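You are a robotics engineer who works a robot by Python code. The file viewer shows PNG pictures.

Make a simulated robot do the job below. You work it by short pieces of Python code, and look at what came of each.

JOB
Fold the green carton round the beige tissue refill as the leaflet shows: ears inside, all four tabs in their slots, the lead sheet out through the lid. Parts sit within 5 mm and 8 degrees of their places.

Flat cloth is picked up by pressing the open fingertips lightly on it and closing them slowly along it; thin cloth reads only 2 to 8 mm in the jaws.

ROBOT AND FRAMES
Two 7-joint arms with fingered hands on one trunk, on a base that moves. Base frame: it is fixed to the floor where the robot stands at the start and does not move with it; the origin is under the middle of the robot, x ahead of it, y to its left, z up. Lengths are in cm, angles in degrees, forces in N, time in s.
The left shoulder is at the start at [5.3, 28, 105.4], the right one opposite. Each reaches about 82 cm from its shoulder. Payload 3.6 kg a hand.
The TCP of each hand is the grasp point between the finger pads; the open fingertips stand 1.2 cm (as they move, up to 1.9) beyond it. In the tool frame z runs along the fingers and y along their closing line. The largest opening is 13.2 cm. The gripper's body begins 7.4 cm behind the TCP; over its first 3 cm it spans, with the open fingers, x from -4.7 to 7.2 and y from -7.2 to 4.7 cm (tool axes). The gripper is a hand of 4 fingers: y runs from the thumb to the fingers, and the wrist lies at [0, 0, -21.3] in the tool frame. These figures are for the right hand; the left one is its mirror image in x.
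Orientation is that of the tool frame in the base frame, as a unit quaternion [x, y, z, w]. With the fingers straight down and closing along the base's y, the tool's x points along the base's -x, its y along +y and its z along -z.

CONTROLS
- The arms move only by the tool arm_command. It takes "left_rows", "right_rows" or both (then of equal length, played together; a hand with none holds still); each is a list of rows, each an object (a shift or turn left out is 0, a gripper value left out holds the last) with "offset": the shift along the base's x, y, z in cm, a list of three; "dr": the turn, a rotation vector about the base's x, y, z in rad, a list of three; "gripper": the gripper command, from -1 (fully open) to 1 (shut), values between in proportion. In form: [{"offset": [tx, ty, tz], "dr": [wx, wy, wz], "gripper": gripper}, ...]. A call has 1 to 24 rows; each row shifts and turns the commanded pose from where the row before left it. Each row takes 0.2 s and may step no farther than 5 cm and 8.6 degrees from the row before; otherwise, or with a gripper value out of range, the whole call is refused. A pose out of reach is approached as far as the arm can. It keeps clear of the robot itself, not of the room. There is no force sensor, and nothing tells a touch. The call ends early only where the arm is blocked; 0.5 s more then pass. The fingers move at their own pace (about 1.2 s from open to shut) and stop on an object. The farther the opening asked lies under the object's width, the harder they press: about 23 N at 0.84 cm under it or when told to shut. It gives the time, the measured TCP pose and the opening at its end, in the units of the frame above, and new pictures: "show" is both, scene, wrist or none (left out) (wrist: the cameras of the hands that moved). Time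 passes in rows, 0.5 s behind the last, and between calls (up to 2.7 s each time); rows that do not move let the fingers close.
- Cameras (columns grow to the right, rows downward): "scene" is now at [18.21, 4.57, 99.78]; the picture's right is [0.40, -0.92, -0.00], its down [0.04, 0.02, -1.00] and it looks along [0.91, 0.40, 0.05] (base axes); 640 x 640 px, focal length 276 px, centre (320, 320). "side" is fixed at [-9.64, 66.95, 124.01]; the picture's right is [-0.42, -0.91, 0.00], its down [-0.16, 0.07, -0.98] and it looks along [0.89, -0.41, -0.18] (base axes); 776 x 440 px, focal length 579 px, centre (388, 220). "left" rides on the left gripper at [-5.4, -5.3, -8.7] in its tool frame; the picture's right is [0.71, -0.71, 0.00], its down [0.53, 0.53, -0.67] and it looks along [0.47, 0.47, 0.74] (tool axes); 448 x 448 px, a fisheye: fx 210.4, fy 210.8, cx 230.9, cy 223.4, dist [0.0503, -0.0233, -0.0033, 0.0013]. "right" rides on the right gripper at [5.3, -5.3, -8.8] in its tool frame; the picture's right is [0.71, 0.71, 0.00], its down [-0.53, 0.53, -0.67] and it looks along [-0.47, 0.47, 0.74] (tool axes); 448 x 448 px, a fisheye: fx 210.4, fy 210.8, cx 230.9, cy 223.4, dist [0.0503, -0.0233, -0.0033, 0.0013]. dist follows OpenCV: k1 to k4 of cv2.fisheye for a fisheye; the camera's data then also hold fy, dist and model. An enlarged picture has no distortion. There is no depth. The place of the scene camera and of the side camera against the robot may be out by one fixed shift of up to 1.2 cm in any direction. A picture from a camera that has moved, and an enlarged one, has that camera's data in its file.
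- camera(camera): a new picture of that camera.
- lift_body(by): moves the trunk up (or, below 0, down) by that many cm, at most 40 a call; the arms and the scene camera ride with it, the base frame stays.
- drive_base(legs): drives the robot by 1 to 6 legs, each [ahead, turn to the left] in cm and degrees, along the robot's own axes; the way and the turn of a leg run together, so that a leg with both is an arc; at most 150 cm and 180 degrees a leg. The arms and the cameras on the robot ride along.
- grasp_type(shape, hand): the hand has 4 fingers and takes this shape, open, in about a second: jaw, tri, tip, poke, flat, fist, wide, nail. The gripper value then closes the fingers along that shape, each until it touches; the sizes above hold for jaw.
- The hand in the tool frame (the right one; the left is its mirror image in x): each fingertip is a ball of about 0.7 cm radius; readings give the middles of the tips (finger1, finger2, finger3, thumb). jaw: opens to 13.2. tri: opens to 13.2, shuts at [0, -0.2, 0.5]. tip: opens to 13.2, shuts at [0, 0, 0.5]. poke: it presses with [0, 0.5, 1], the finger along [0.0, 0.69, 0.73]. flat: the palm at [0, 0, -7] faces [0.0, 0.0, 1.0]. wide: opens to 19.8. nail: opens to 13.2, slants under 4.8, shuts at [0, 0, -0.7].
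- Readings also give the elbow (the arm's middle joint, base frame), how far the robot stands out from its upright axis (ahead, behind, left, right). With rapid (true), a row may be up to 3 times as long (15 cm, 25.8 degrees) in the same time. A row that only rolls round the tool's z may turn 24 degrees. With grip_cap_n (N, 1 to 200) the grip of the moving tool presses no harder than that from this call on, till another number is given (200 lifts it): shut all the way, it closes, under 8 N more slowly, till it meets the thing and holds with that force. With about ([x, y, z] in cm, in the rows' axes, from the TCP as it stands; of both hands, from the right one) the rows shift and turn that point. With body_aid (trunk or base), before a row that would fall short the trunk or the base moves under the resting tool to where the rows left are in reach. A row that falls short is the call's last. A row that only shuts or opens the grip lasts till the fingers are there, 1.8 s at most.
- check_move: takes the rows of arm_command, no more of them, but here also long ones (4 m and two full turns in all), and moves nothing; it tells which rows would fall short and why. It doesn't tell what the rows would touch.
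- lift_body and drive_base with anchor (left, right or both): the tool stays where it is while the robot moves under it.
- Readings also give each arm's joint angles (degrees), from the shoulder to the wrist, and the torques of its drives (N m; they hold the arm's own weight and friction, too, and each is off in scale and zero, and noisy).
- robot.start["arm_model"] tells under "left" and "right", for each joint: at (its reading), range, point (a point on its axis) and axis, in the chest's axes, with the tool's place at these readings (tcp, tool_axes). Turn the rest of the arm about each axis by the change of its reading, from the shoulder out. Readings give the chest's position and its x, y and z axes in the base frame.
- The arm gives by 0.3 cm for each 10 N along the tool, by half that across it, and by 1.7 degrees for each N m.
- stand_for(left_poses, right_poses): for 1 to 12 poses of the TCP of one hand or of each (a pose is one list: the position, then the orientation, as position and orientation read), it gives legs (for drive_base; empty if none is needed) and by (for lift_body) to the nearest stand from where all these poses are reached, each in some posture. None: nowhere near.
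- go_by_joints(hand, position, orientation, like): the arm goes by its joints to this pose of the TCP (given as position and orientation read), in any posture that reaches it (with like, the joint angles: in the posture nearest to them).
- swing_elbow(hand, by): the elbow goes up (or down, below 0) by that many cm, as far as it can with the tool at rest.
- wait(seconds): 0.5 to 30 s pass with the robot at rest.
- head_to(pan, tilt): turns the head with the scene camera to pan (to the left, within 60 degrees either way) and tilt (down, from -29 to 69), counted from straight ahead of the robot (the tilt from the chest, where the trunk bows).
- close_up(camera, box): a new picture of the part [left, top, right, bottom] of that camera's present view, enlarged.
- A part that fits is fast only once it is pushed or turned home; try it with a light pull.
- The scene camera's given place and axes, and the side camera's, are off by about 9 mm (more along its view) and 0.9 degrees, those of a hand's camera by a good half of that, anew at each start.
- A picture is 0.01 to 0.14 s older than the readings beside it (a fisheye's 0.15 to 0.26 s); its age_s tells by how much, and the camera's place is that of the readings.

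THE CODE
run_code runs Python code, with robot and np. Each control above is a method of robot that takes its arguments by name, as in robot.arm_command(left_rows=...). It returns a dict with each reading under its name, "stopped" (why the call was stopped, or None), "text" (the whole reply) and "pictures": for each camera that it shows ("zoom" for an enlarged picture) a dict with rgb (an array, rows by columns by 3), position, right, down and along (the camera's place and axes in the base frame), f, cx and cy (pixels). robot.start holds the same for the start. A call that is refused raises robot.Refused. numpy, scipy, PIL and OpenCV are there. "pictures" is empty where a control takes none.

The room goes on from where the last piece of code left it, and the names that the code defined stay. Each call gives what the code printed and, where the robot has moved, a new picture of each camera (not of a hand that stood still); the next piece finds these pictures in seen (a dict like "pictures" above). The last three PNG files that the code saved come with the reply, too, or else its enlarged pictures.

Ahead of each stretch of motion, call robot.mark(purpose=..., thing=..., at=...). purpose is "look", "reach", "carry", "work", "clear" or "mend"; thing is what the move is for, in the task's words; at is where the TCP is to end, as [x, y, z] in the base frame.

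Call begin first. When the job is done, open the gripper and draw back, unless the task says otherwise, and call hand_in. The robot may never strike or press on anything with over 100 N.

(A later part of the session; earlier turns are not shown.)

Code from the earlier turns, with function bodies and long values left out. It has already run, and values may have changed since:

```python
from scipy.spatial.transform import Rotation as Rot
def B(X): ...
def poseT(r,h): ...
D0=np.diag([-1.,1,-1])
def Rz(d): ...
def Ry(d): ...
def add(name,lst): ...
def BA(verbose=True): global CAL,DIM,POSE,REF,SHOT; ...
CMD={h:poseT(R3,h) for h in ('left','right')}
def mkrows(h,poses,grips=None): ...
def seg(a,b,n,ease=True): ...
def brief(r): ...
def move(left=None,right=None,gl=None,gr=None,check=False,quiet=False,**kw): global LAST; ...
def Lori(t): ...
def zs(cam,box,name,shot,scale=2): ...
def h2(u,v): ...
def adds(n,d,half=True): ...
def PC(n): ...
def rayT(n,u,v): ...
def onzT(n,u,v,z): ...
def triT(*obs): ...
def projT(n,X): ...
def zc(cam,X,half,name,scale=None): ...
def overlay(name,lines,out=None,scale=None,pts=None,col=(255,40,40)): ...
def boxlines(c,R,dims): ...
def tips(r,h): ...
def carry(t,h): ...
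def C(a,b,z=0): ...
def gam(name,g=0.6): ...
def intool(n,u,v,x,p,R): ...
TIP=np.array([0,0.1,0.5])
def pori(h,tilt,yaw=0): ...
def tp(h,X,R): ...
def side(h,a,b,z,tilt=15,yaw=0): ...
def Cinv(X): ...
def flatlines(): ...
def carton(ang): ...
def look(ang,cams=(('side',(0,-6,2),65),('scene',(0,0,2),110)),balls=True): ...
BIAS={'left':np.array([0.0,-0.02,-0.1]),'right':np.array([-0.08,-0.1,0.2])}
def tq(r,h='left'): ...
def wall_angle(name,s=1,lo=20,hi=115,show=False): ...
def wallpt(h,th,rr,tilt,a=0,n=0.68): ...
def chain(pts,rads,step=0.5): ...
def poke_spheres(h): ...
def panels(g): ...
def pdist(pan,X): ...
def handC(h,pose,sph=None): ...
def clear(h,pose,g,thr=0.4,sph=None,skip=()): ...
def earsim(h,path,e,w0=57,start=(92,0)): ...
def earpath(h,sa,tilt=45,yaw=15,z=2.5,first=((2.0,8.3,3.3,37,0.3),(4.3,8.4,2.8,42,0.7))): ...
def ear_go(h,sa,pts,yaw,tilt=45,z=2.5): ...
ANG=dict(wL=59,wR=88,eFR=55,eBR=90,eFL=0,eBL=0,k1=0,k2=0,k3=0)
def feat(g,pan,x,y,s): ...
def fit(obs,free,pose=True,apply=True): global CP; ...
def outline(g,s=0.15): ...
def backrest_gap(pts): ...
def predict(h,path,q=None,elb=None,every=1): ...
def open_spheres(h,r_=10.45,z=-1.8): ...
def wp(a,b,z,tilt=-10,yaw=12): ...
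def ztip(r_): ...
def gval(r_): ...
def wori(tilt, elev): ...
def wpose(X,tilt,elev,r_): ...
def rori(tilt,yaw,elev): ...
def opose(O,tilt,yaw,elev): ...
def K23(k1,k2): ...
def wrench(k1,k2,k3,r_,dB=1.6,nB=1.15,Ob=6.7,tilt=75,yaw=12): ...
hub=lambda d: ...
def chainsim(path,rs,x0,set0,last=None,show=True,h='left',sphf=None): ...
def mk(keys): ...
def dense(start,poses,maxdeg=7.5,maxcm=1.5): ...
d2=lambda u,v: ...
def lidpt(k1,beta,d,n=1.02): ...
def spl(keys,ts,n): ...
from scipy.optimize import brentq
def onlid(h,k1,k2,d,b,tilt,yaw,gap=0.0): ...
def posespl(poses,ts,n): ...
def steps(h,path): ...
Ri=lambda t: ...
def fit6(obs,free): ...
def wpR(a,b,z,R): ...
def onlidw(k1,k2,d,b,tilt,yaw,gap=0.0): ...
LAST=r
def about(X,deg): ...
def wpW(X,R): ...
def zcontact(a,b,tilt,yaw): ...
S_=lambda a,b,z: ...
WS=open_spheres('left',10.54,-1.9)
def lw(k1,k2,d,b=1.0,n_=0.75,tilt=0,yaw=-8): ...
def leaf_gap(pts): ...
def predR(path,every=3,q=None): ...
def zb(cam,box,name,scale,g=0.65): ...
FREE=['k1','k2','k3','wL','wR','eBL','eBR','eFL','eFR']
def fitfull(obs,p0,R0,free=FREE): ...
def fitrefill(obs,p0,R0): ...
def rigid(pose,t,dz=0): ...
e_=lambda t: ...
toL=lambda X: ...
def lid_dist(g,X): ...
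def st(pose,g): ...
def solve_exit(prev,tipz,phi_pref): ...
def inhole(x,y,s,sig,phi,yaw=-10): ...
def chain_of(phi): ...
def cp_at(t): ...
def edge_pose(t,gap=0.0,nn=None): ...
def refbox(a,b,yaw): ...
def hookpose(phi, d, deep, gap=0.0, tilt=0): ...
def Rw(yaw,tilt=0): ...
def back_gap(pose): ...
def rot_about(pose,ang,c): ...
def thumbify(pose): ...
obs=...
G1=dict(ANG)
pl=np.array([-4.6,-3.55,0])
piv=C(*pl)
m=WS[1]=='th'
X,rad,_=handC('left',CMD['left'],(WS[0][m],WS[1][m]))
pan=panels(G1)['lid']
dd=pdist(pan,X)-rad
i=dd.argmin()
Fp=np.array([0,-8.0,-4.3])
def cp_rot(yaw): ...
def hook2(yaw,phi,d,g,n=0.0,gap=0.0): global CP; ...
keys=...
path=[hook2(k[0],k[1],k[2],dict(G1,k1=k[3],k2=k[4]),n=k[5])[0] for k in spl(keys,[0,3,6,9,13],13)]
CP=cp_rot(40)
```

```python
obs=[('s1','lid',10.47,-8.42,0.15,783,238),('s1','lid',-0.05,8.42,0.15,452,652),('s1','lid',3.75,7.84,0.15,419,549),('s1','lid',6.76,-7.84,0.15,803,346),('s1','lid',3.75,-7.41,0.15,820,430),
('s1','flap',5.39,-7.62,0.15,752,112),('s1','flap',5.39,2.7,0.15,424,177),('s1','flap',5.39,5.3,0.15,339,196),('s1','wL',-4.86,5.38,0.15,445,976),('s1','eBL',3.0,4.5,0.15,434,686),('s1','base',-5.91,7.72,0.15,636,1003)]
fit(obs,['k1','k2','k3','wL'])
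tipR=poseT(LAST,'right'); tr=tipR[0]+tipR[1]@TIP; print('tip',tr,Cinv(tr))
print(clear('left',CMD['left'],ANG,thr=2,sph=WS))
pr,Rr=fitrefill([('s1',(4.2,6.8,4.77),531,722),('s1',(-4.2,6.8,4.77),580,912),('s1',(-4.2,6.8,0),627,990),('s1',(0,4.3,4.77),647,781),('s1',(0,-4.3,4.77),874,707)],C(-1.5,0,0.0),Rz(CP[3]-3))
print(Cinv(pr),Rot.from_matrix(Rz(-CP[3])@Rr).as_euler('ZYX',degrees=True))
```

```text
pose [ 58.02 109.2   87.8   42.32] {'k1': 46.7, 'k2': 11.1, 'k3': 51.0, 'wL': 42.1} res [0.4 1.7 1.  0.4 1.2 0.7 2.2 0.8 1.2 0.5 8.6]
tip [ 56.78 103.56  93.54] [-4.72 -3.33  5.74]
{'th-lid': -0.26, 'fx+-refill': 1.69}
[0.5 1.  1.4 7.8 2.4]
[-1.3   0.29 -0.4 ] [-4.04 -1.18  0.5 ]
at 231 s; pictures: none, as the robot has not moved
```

```python
piv=np.r_[tr[:2],87.8]; pl=Cinv(piv); y0=CP[3]; L0=CMD['left']; R0_=CMD['right']; sh=np.array([0,-0.45,0])
n=14; ts=[0.5*t+0.5*(3*t*t-2*t**3) for t in np.arange(1,n+1)/n]
lp=[]; rp=[]
for t in ts:
    p_,R_=rot_about(L0,-y0*t,piv); lp.append((p_+sh*t,R_)); rp.append((R0_[0]+sh*t,R0_[1]))
print(steps('left',lp)); predict('left',lp,every=6)
r=move(left=lp,right=rp)
CP=np.r_[piv+sh-pl,0]
zb('scene',[120,80,440,400],'s1',2); overlay('s1',outline(ANG)+refbox(-1.4,0.2,-4),out='s1o',scale=2)
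```

```text
[1.1 3.8]
0 [  70.   56. -104.  105. -107.   53.  106.] elbow [ 45.71 139.88 132.02] err 0.0 gap 18.6
6 [  72.   50. -103.   92.  -98.   53.   78.] elbow [ 47.82 136.99 131.62] err 0.0 gap 18.6
12 [  73.   41. -101.   78.  -92.   56.   51.] elbow [ 49.86 132.94 130.35] err 0.0 gap 18.4
13 [  73.   40. -100.   77.  -91.   56.   49.] elbow [ 50.04 132.5  130.21] err 0.0 gap 18.3
t 233.9 stopped None chest z 135.16
left [ 67.22 115.62  92.85] err [-0.07 -0.22  0.14] [-0.14  0.22  0.07] w 19.61 elbow [ 50.32 132.47 130.78] j [72.9, 40.6, -100.8, 77.8, -91.3, 55.6, 49.1]
right [ 56.7  102.72  93.75] err [ 0.34 -0.16  0.82] [ 0.37 -0.23 -0.17] w 0.0 elbow [ 54.07  70.61 131.88] j [86.5, 9.2, -120.2, 89.0, 17.5, -20.9, 88.8]
at 234 s; pictures: scene, right, left, side, s1.png, s1o.png
```

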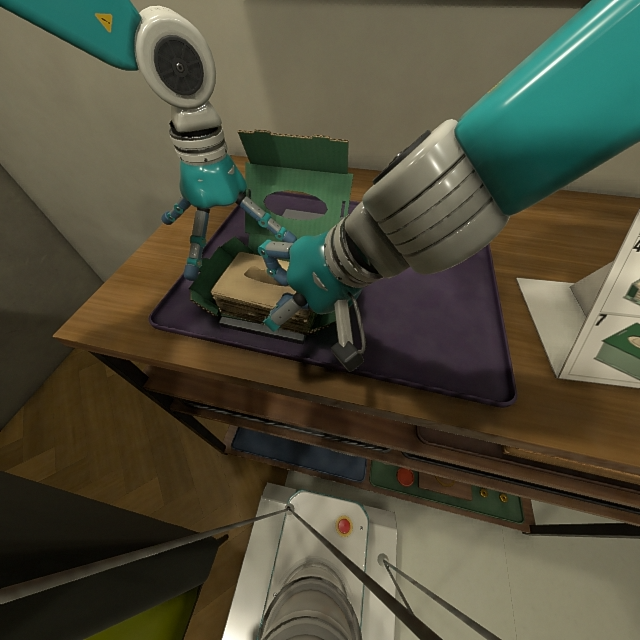

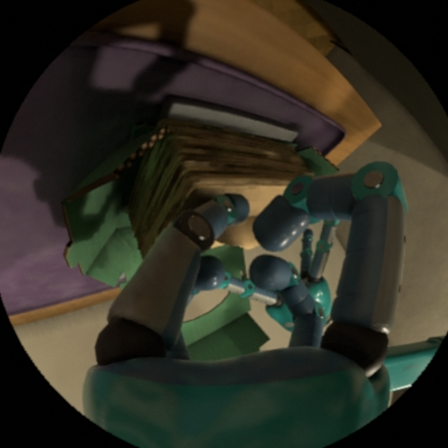

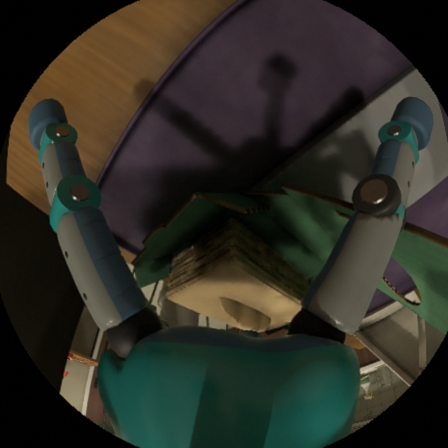

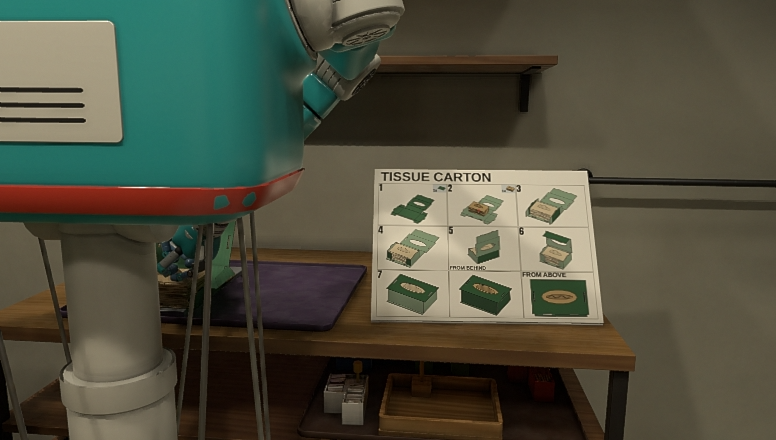

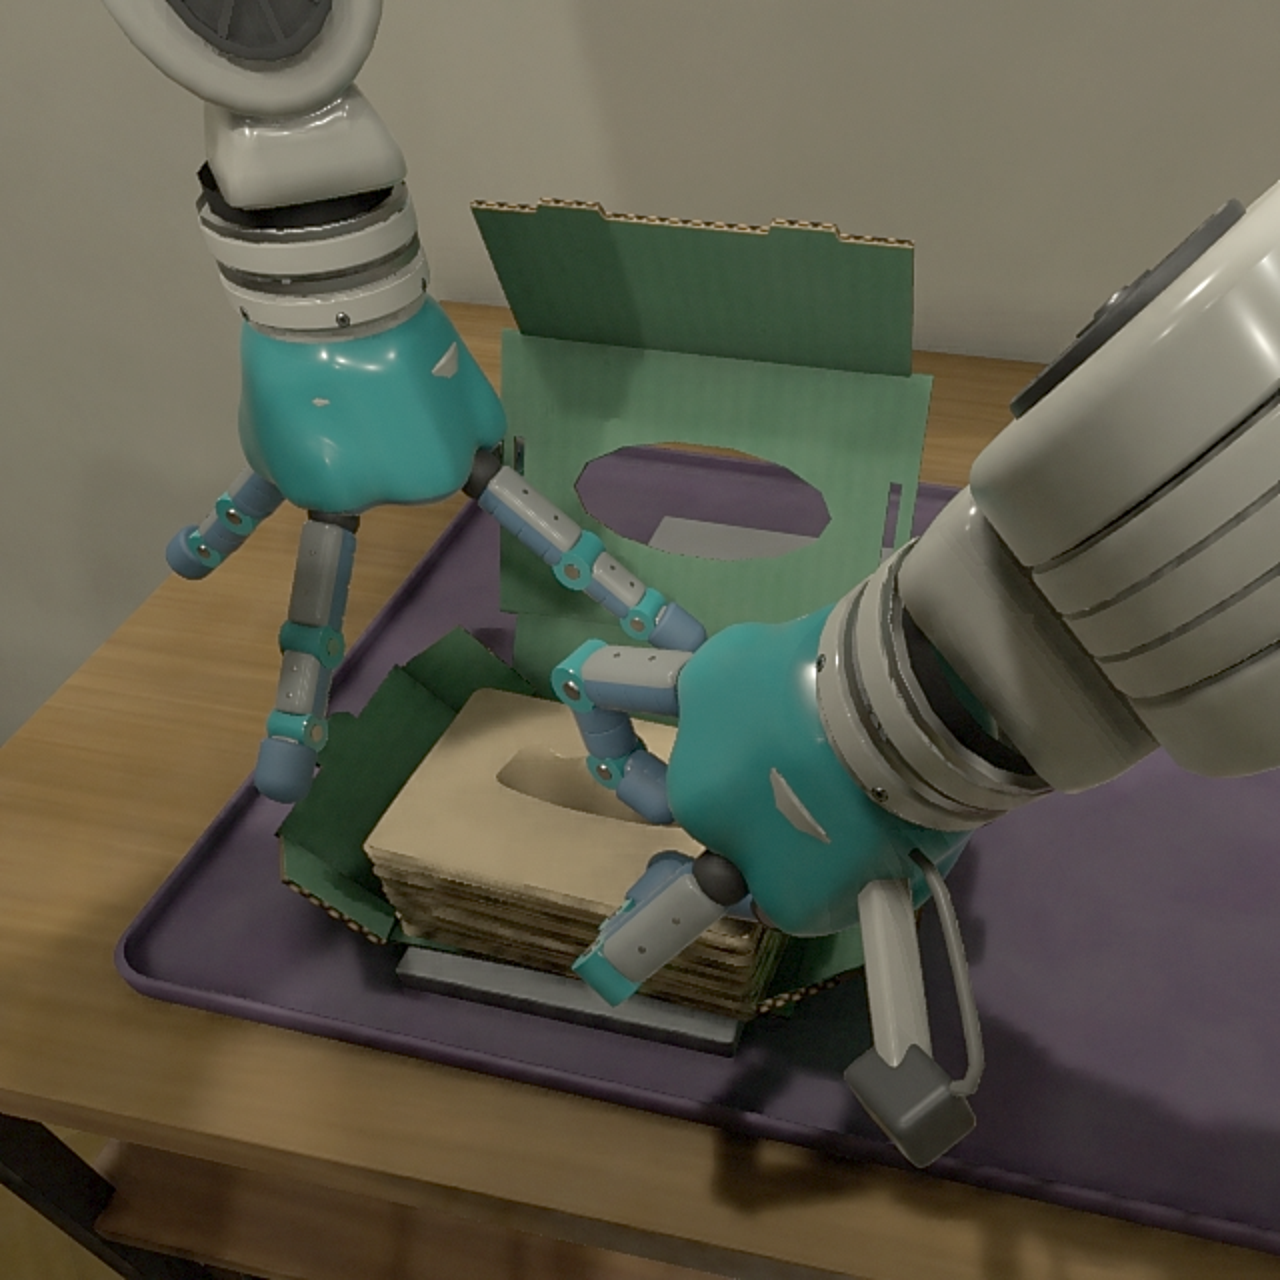

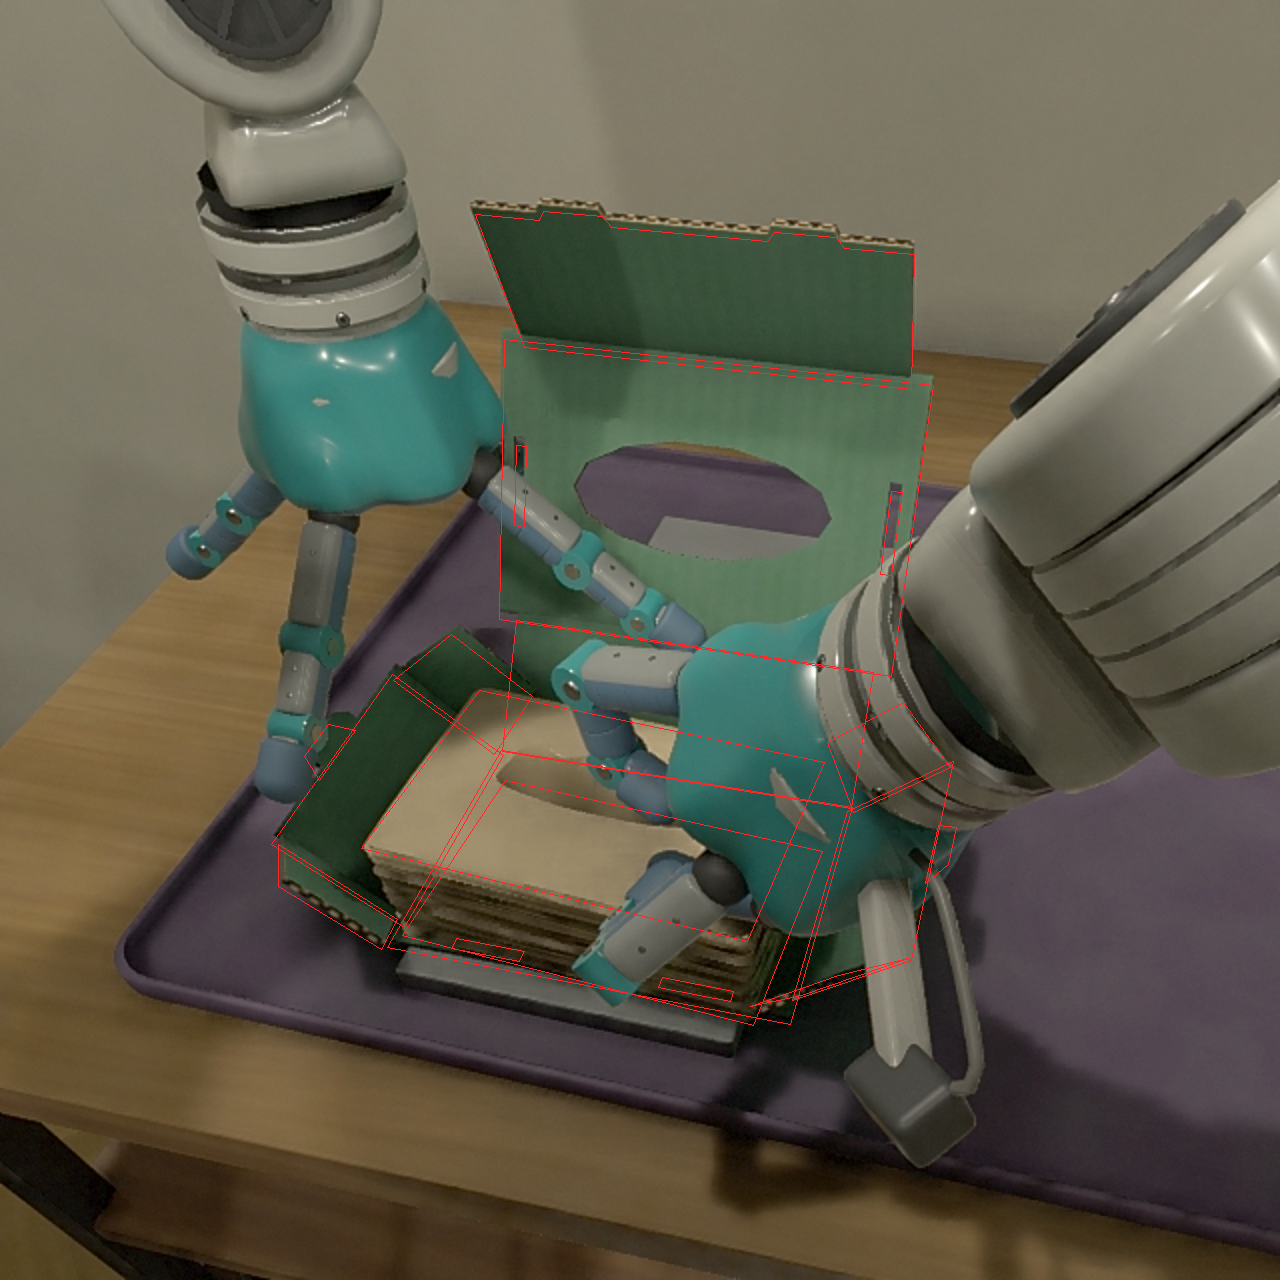

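```python
obs=[('s1','lid',10.47,-8.42,0.15,933,377),('s1','lid',10.47,8.42,0.15,503,331),('s1','lid',-0.05,8.42,0.15,500,610),('s1','lid',6.76,-7.84,0.15,901,485),('s1','lid',6.76,7.84,0.15,514,437),
('s1','flap',5.39,-7.62,0.15,913,248),('s1','flap',5.39,7.62,0.15,473,209),('s1','flap',5.39,2.7,0.15,606,219),('s1','wL',-4.86,5.38,0.15,281,833),('s1','wL',4.86,5.38,0.15,399,668),('s1','eBL',3.0,4.5,0.15,462,629),('s1','base',-5.91,7.72,0.15,392,941),('s1','eFL',3.0,4.5,0.15,287,878),('s1','eFR',3.0,0.58,0.15,760,1003)]
fit(obs,['k1','k2','k3','wL','eFL','eBL'])
zb('right',[40,40,400,400],'r1',2); overlay('r1',outline(ANG)+refbox(-1.4,0.2,-4),out='r1o',scale=2)
overlay('s1',outline(ANG)+refbox(-1.4,0.2,-4),out='s1o',scale=2)
```

```text
pose [ 61.87 106.4   87.8    0.21] {'k1': 50.9, 'k2': 7.7, 'k3': 52.2, 'wL': 44.8, 'eFL': 35.6, 'eBL': 53.8} res [0.6 0.7 2.2 1.2 0.8 0.8 1.2 1.5 1.2 0.9 0.7 1.3 1.4 3.6]
at 234 s; pictures: r1.png, r1o.png, s1o.png
```

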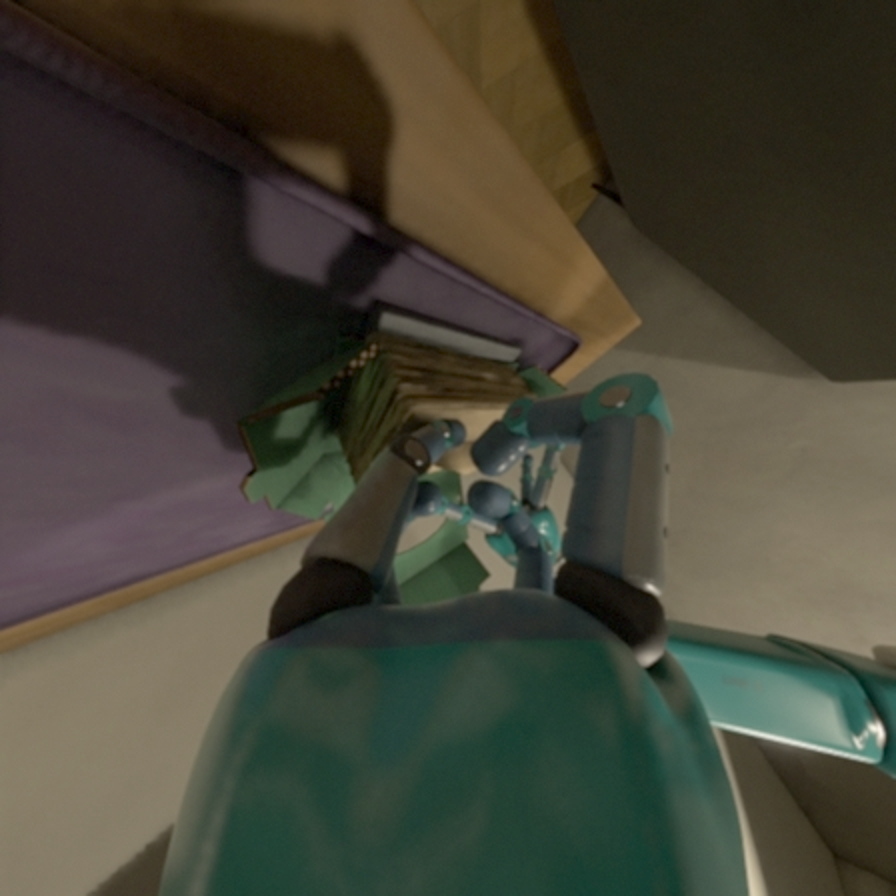

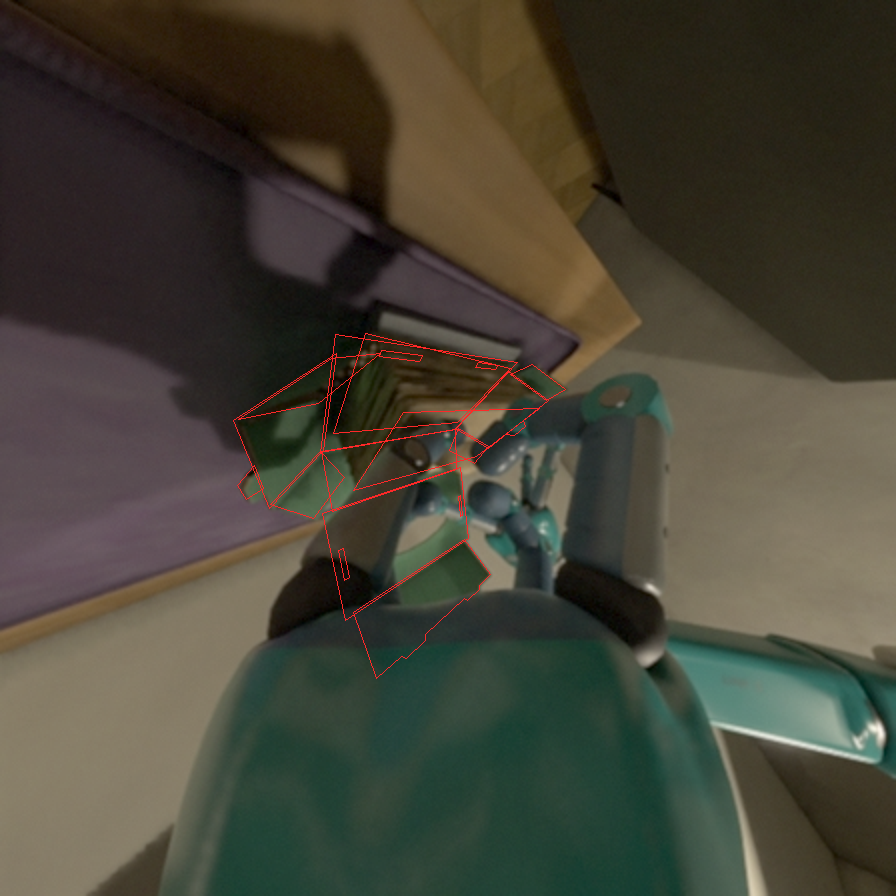

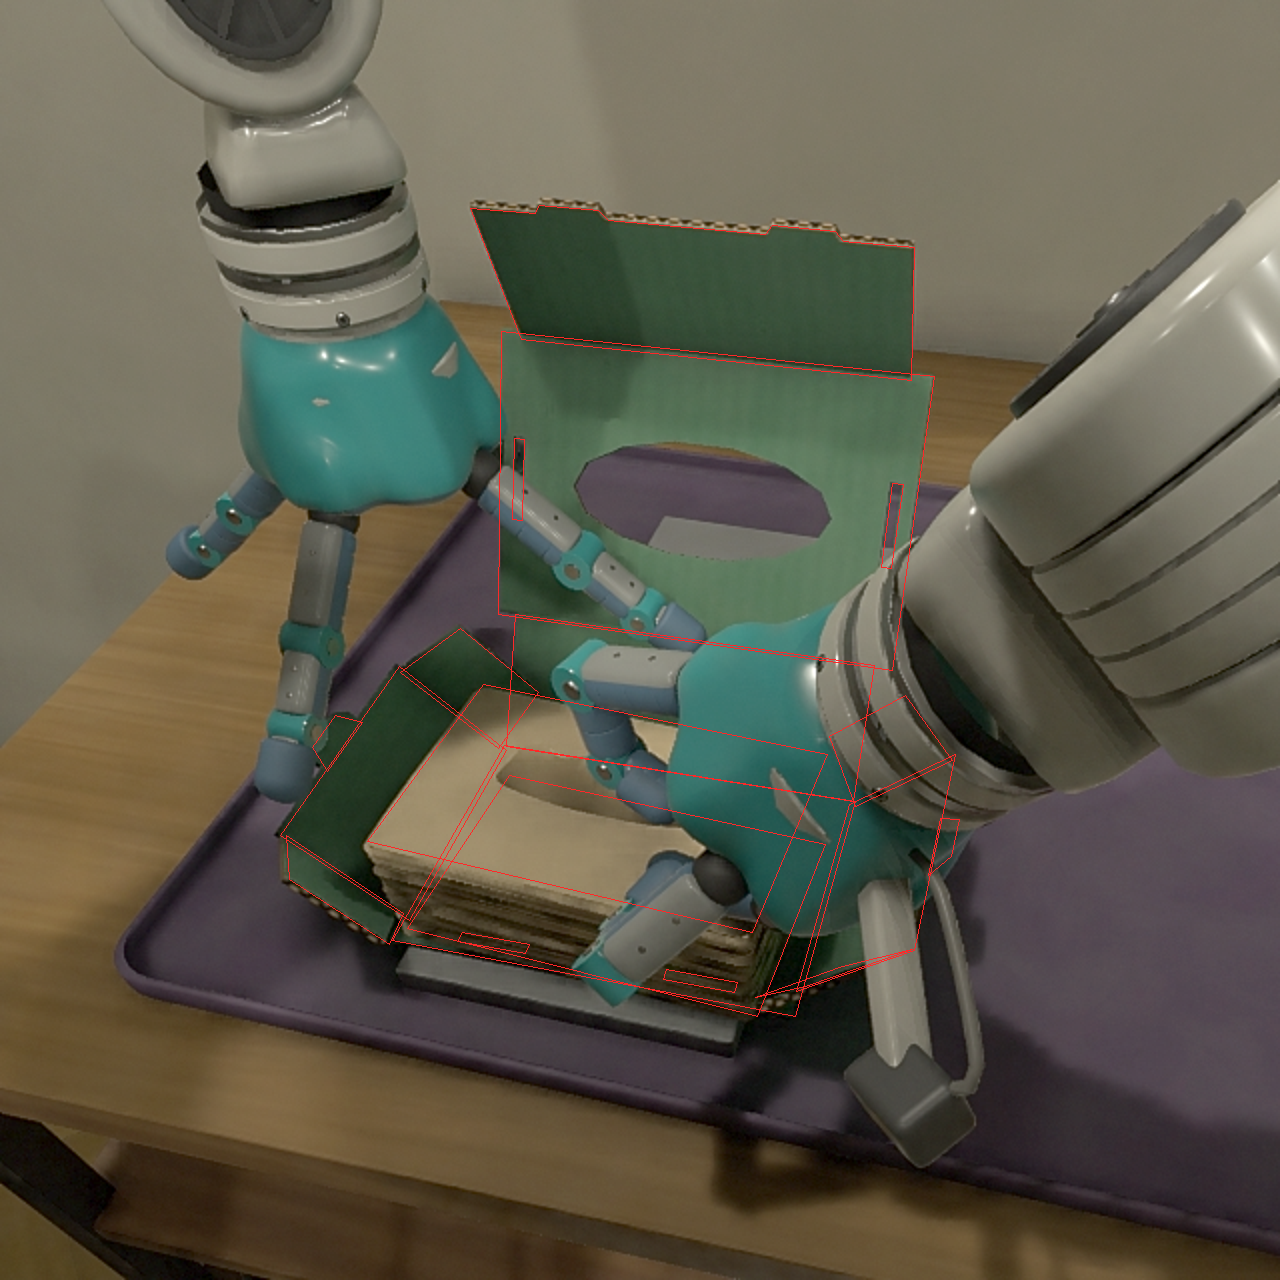

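```python
REF=[-1.6,0.2,-4]
def refgap(h,pose,sph=None,ref=None):
    ref=ref or REF; X,rad,N=handC(h,pose,sph); L=(X-[ref[0],ref[1],0])@Rz(ref[2])
    d=np.linalg.norm(np.maximum(np.abs(L-[0,0,2.385])-[4.35,6.95,2.385],0),axis=1)-rad
    d2=np.linalg.norm(np.maximum(np.abs(L-[0,0,5.85])-[0.5,4.4,1.1],0),axis=1)-rad
    return {str(nm):round(float(min(d[N==nm].min(),d2[N==nm].min())),2) for nm in set(N) if min(d[N==nm].min(),d2[N==nm].min())<0.8}
def clr(h,pose,g,thr=0.8,sph=None): return {k:v for k,v in clear(h,pose,g,thr,sph).items() if 'refill' not in k}
def rt(a,b,z,tilt=50,yaw=-64): return tp('right',C(a,b,z),pori('right',tilt,yaw))
print(Cinv(CMD['right'][0]+CMD['right'][1]@TIP+BIAS['right']))
keysR=[CMD['right'],rt(-5.2,-3.2,6.6,39,-22),rt(-7.4,-2.3,6.0,45,-45),rt(-7.9,-1.7,2.8,50,-64),rt(-7.3,-1.6,2.1,50,-64)]
pR=posespl(keysR,[0,2,6,11,13],13)+seg(rt(-7.3,-1.6,2.1),rt(-5.3,-1.6,2.45),6)
print(steps('right',pR))
for p_ in pR: print(Cinv(p_[0]+p_[1]@TIP+BIAS['right']),refgap('right',p_),clr('right',p_,ANG))
predR(pR,every=4)
# left: x+ finger on the flap's outer face
def Rx_hand(yaw,lean): return Rz(CP[3])@Ry(lean)@Rz(yaw-90)@Rz(180)@D0
def flap_pose(g,s,b,yaw,lean,gap=0.0):
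    o,R,_=panels(g)['flap']; X=o+R@[s,b,-(0.15+0.85+gap)]; Rh=Rx_hand(yaw,lean)
    return (C(*X)-Rh@np.array([10.55,0,-2.1])-BIAS['left'],Rh)
pf=flap_pose(ANG,2.0,0.2,-15,-10,gap=0.9); print(pf[0],Cinv(pf[0]),clr('left',pf,ANG,2.5,WS))
c0=Cinv(CMD['left'][0]); cf=Cinv(pf[0])
keysL=[CMD['left'],(C(c0[0]+0.2,c0[1]+1.2,c0[2]+2.5),Rx_hand(0,0)),(C(7.5,11.5,15.5),Rx_hand(-3,-3)),(C(13.0,11.2,19.0),Rx_hand(-9,-7)),(C(cf[0]+0.2,cf[1],17.3),Rx_hand(-14,-10)),pf]
pL=posespl(keysL,[0,2,7,10,13,16],16); print(steps('left',pL))
for p_ in pL: print(Cinv(p_[0]),clr('left',p_,ANG,1.5,WS))
predict('left',pL,every=4)
move(left=pL,right=pR,check=True)
```

```text
[-5.35 -3.26  5.  ]
[1.1 7. ]
[-5.23 -3.24  6.08] {'thumb': 0.33} {}
[-5.2 -3.2  6.6] {} {}
[-5.5  -3.06  6.55] {} {}
[-6.2  -2.8   6.42] {'thumb': 0.67} {}
[-6.95 -2.52  6.23] {'thumb': 0.77} {}
[-7.4 -2.3  6. ] {} {}
[-7.56 -2.15  5.58] {} {}
[-7.7  -2.01  4.91] {} {}
[-7.81 -1.88  4.12] {} {}
[-7.88 -1.78  3.37] {} {}
[-7.9 -1.7  2.8] {} {}
[-7.7  -1.64  2.41] {} {}
[-7.3 -1.6  2.1] {'sx-': 0.54, 'thumb': 0.58} {'sx--eFR': 0.69}
[-7.06 -1.6   2.14] {'sx-': 0.3, 'thumb': 0.34} {'sx--eFR': 0.55}
[-6.71 -1.6   2.2 ] {'sx-': -0.05, 'thumb': -0.01} {'sx--eFR': 0.39}
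[-6.3  -1.6   2.28] {'sx-': -0.46, 'top': 0.69, 'thumb': -0.42} {'sx--eFR': 0.32}
[-5.89 -1.6   2.35] {'sx-': -0.72, 'top': 0.43, 'thumb': -0.82} {'sx--eFR': 0.39}
[-5.54 -1.6   2.41] {'sx-': -0.79, 'top': 0.28, 'thumb': -0.85} {'sx--eFR': 0.56}
[-5.3  -1.6   2.45] {'sx-': -0.85, 'top': 0.24, 'thumb': -0.85} {'sx--eFR': 0.71}
0 [  86.    9. -120.   89.   18.  -22.   89.] elbow [ 53.89  70.71 131.81] err 0.0 leaf 21.0
4 [  77.    7. -113.   95.   12.  -49.  100.] elbow [ 52.73  70.31 126.89] err 0.0 leaf 20.6
8 [  67.   -2. -111.   88.    7.  -70.  111.] elbow [ 49.18  73.32 121.04] err 0.0 leaf 20.8
12 [  63.   -5. -112.   81.    6.  -71.  113.] elbow [ 47.52  74.45 119.19] err 0.0 leaf 21.9
16 [  64.   -5. -111.   80.    6.  -69.  112.] elbow [ 47.92  74.26 119.64] err 0.0 leaf 21.6
18 [  65.   -4. -111.   79.    7.  -68.  112.] elbow [ 48.07  74.19 119.82] err 0.0 leaf 21.5
[ 80.13 117.06 101.65] [18.3  10.59 13.85] {'fx+-lid': 1.83, 'fx+-flap': 0.89}
[2.5 2.7]
[ 5.53 10.13  6.1 ] {'th-lid': 0.65}
[ 5.66 10.62  7.41] {'th-lid': 1.25}
[ 5.84 10.9   8.92] {}
[ 6.1  11.14 10.61] {}
[ 6.45 11.33 12.35] {}
[ 6.92 11.46 14.02] {}
[ 7.5 11.5 15.5] {}
[ 8.81 11.45 17.  ] {}
[10.9  11.34 18.39] {}
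[13.  11.2 19. ] {}
[15.24 10.98 18.73] {}
[17.48 10.72 18.08] {}
[18.5  10.59 17.3 ] {}
[18.49 10.59 16.39] {}
[18.44 10.59 15.22] {}
[18.3  10.59 13.85] {'fx+-flap': 0.89}
0 [  74.   42. -101.   78.  -91.   56.   50.] elbow [ 49.91 133.12 131.27] err 0.0 gap 18.9
4 [ 79.  48. -99.  85. -89.  60.  50.] elbow [ 49.33 135.19 135.34] err 0.0 gap 20.1
8 [ 84.  49. -96.  81. -86.  63.  40.] elbow [ 49.67 134.61 138.08] err 0.0 gap 20.5
12 [ 82.  37. -94.  57. -84.  62.  21.] elbow [ 51.95 129.2  135.08] err 0.0 gap 20.1
15 [ 79.  35. -94.  54. -85.  59.  19.] elbow [ 51.96 128.52 132.99] err 0.0 gap 19.6
every row is in reach
left fingertips at the last pose, as now bent (base frame): [[134.8, 68.8, 104.0], [120.2, 68.7, 101.7], [120.1, 54.0, 103.0], [134.7, 54.1, 105.4]]
right fingertips at the last pose, as now bent (base frame): [[99.0, 64.5, 92.2], [100.2, 62.5, 93.7], [98.8, 60.6, 92.2], [101.4, 62.5, 90.2]]
at 234 s; pictures: scene, side
```

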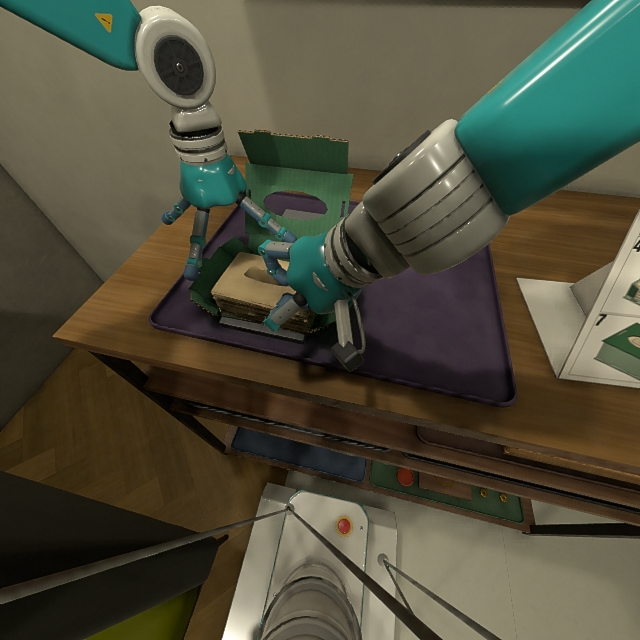

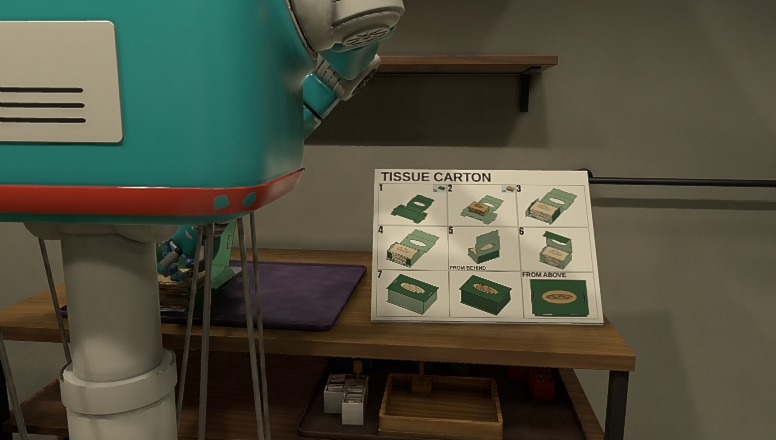

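```python
keysR=[CMD['right'],rt(-5.2,-3.2,6.6,39,-22),rt(-7.4,-2.2,6.0,45,-45),rt(-7.9,-1.4,3.3,50,-65),rt(-7.3,-1.3,2.7,50,-65)]
pR=posespl(keysR,[0,2,6,11,13],13)+seg(rt(-7.3,-1.3,2.7,50,-65),rt(-5.3,-1.3,3.05,50,-65),6)
print(steps('right',pR),[clr('right',p_,ANG) for p_ in pR[-8:]])
robot.mark(purpose='mend',thing='beige tissue refill (push it back to the middle of the carton)',at=[float(x) for x in B(pR[-1][0])])
r=move(left=pL,right=pR)
zb('scene',[150,90,430,370],'s1',2); overlay('s1',outline(ANG)+refbox(0,0.2,-1),out='s1o',scale=2)
```

```text
[1.1 7. ] [{}, {}, {}, {}, {}, {}, {}, {}]
t 238.9 stopped None chest z 134.85
left [ 79.98 116.91 101.78] err [-0.15 -0.14  0.13] [-0.07 -0.24  0.14] w 19.29 elbow [ 52.19 129.08 133.22] j [79.5, 35.3, -94.5, 55.0, -85.4, 59.5, 19.9]
right [ 55.48 105.23  92.32] err [-0.64  0.22  1.43] [ 0.9  -1.02  0.65] w 0.0 elbow [ 48.71  74.11 120.36] j [66.4, -3.8, -109.1, 83.8, 7.0, -72.0, 111.9]
at 239 s; pictures: scene, right, left, side, s1.png, s1o.png
```

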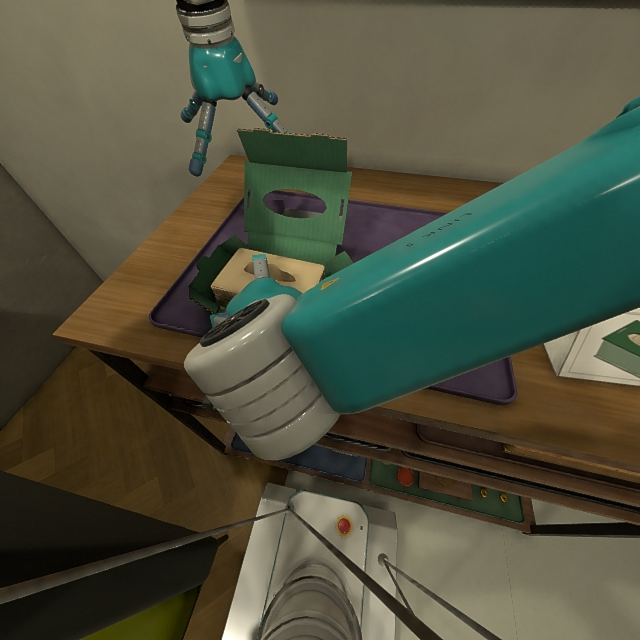

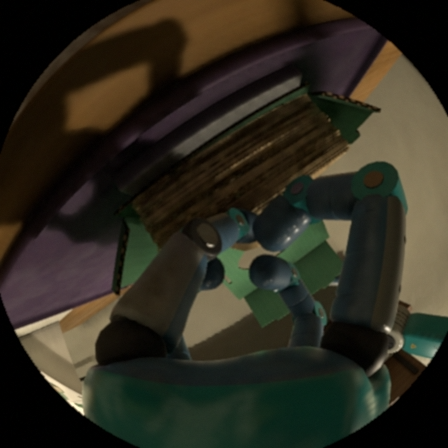

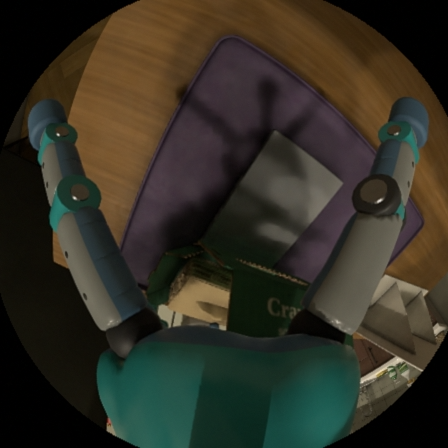

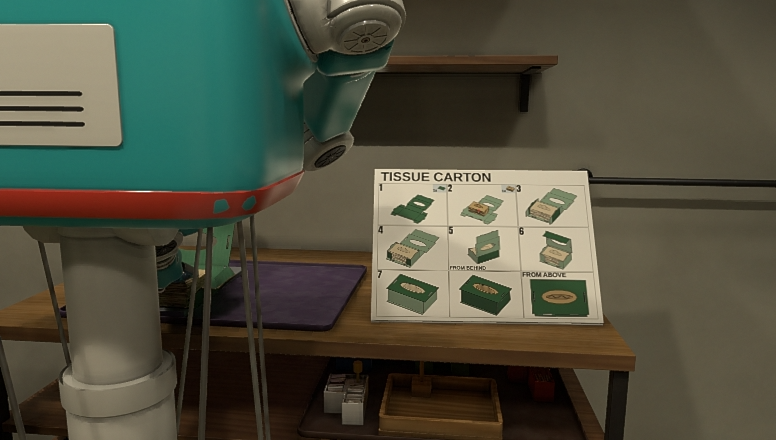

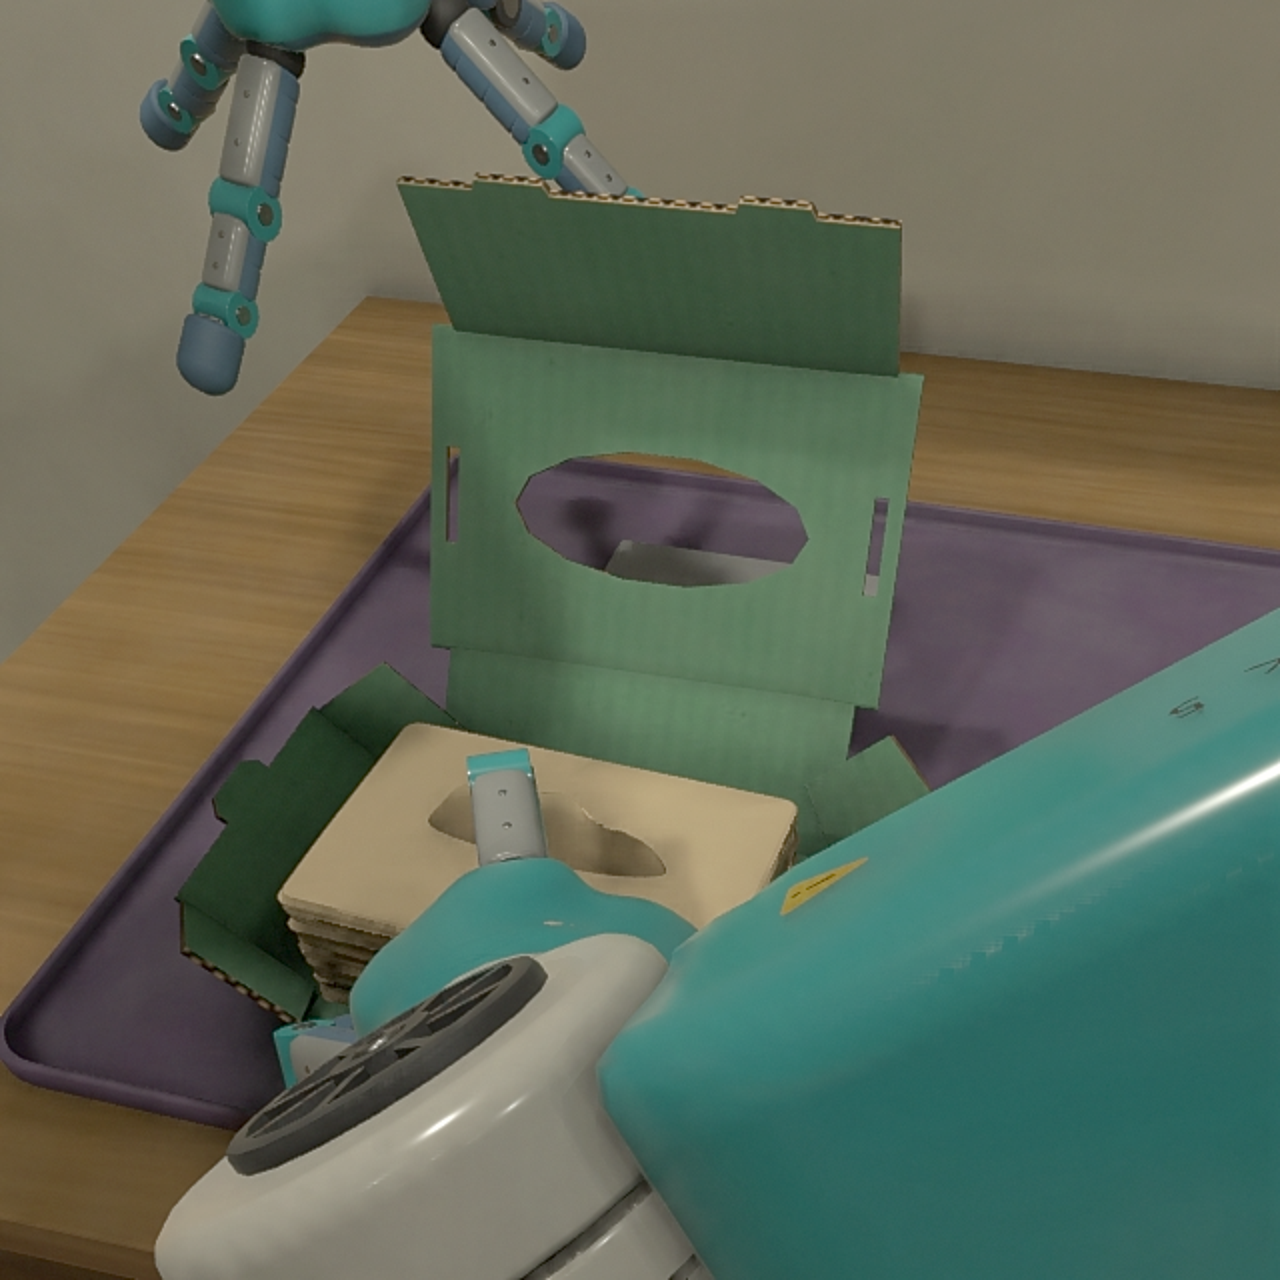

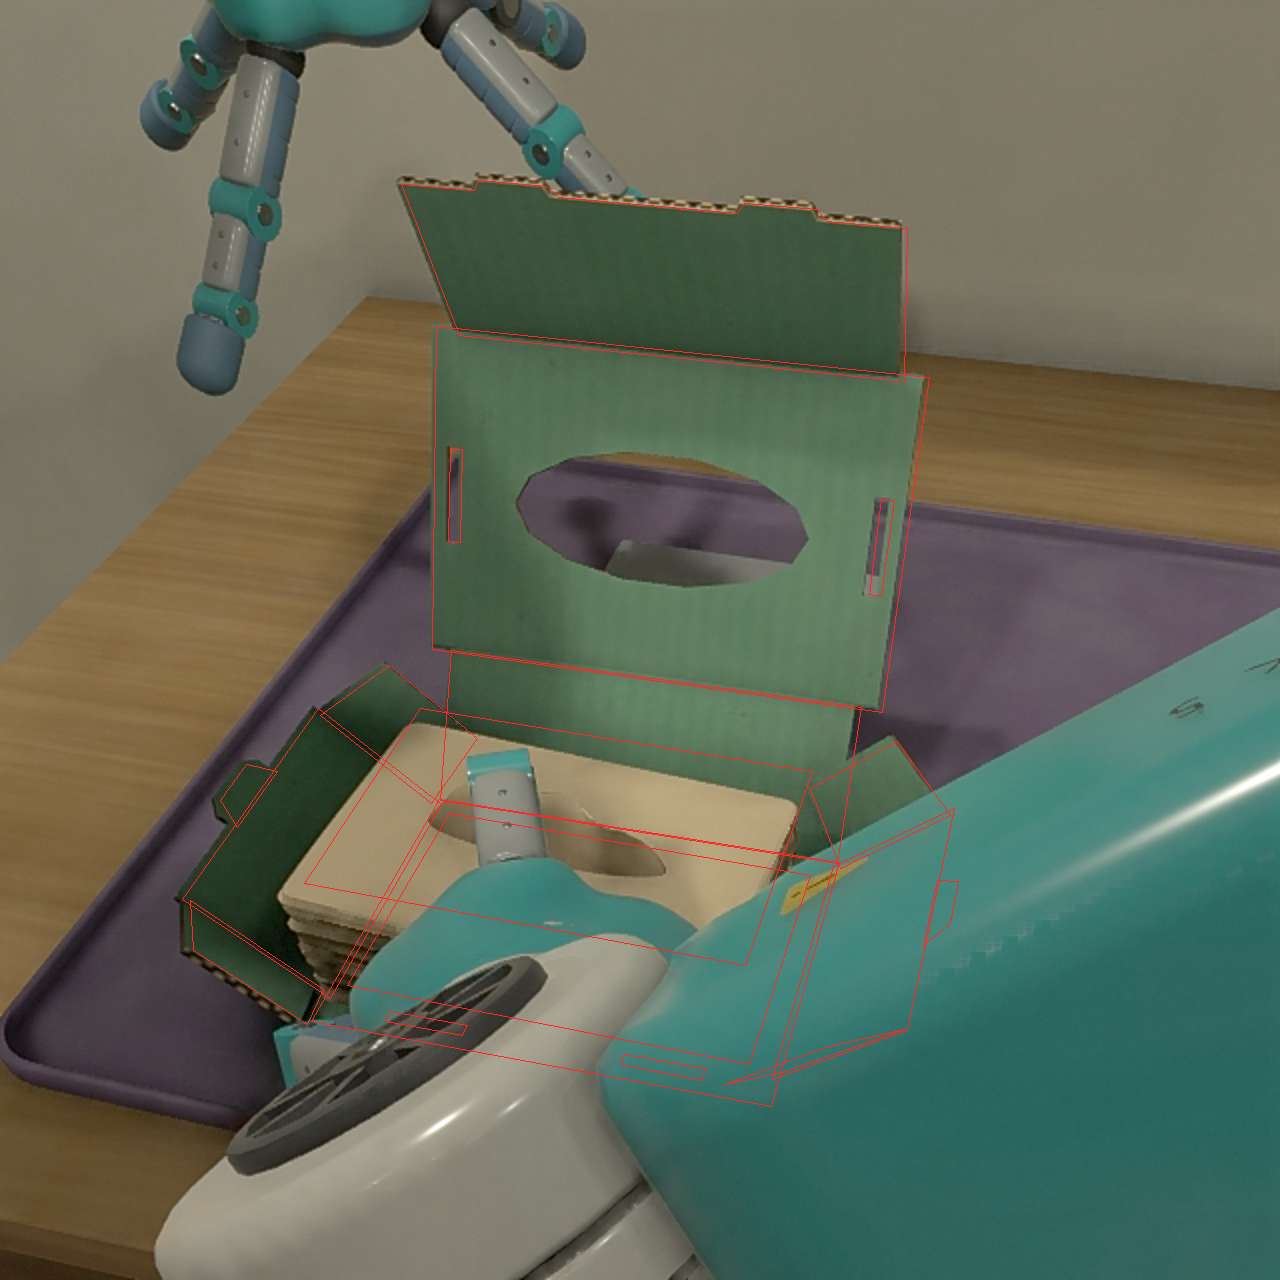

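```python
print(LAST['text'])
act=poseT(LAST,'right'); print('tip',Cinv(act[0]+act[1]@TIP),[Cinv(t) for t in tips(LAST,'right')])
obs=[('s1','lid',10.47,-8.42,0.15,923,376),('s1','lid',10.47,8.42,0.15,433,326),('s1','lid',-0.05,8.42,0.15,431,645),('s1','lid',-0.05,-8.42,0.15,878,708),('s1','lid',6.76,-7.84,0.15,889,499),('s1','lid',6.76,7.84,0.15,448,447),
('s1','flap',5.39,-7.62,0.15,901,228),('s1','flap',5.39,7.62,0.15,399,184),('s1','wL',-4.86,5.38,0.15,181,899),('s1','wL',4.86,5.38,0.15,316,709),('s1','eBL',3.0,4.5,0.15,386,665),('s1','eFL',3.0,4.5,0.15,187,948),('s1','eBR',3.0,4.5,0.15,892,738)]
fit(obs,['k1','k2','k3','wL','eFL','eBL'])
pr,Rr=fitrefill([('s1',(4.2,6.8,4.77),411,724),('s1',(-4.2,6.8,4.77),282,894),('s1',(4.2,-6.8,4.77),794,803),('s1',(0,4.3,4.77),429,822),('s1',(0,-4.3,4.77),665,874)],C(-1,0,0.0),Rz(CP[3]-3))
print(Cinv(pr),Cinv(pr+Rr@[0,0,4.77]),Rot.from_matrix(Rz(-CP[3])@Rr).as_euler('ZYX',degrees=True))
zb('right',[100,70,400,370],'r1',2,0.55); zb('left',[130,220,310,400],'l1',2,0.55)
```

```text
time_s: 238.9
left_position: [127.72, 61.26, 101.78]
left_orientation: [-0.384, 0.919, -0.071, 0.054]
left_grip_width: 19.29
left_shape: wide
left_fingertips: [[-10.41, -0.08, -1.82], [-0.05, 10.4, -1.77], [10.38, 0.01, -1.77], [-0.02, -10.39, -1.69]]
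left_joint angles: [79.5, 35.3, -94.5, 55.0, -85.4, 59.5, 19.9]
left_joint torques: [16.53, 5.11, 3.38, -0.61, -0.12, -0.15, 0.12]
left_elbow: [109.74, 85.69, 133.22]
right_position: [100.66, 63.39, 92.32]
right_orientation: [0.661, 0.613, 0.297, 0.315]
right_grip_width: 0.0
right_shape: poke
right_fingertips: [[1.92, 0.05, -2.66], [-0.01, 1.99, -2.72], [-2.01, 0.04, -2.75], [-0.06, 1.12, -0.23]]
right_joint angles: [66.4, -3.8, -109.1, 83.8, 7.0, -72.0, 111.9]
right_joint torques: [2.66, 6.25, -1.9, -1.94, 4.47, 0.62, 0.11]
right_elbow: [79.24, 39.82, 120.36]
left joints allow a turn about the tool's z of: [190.0, -150.0]
right joints allow a turn about the tool's z of: [110.0, -20.0]
trunk travel left (down, up): [-62.5, 5.1]
robot x, y, heading: [62.41, 69.93, -28.6]
stands out: [72.1, 25.0, 43.6, 35.7]
chest position: [62.14, 69.96, 134.85]
chest axes: [[0.8793, -0.4762, 0.0013], [0.4762, 0.8793, 0.0008], [-0.0015, 0.0, 1.0]]
head pan, tilt: [12.1, 52.0]
tip [-5.98 -0.95  4.29] [array([-9.06, -0.31,  6.23]), array([-7.17, -1.56,  7.77]), array([-7.43, -3.89,  6.26]), array([-5.89, -0.98,  5.54])]
pose [ 62.   106.56  87.8    0.42] {'k1': 49.1, 'k2': 9.5, 'k3': 52.0, 'wL': 44.4, 'eFL': 34.1, 'eBL': 56.9} res [0.6 0.3 1.3 0.6 0.5 0.3 0.3 0.3 1.  1.3 1.  0.8 0.6]
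[1.8 0.2 1.5 4.4 2.7]
[-1.16  0.41 -0.03] [-1.21  0.54  4.74] [-6.02 -0.82 -1.47]
at 239 s; pictures: r1.png, l1.png
```

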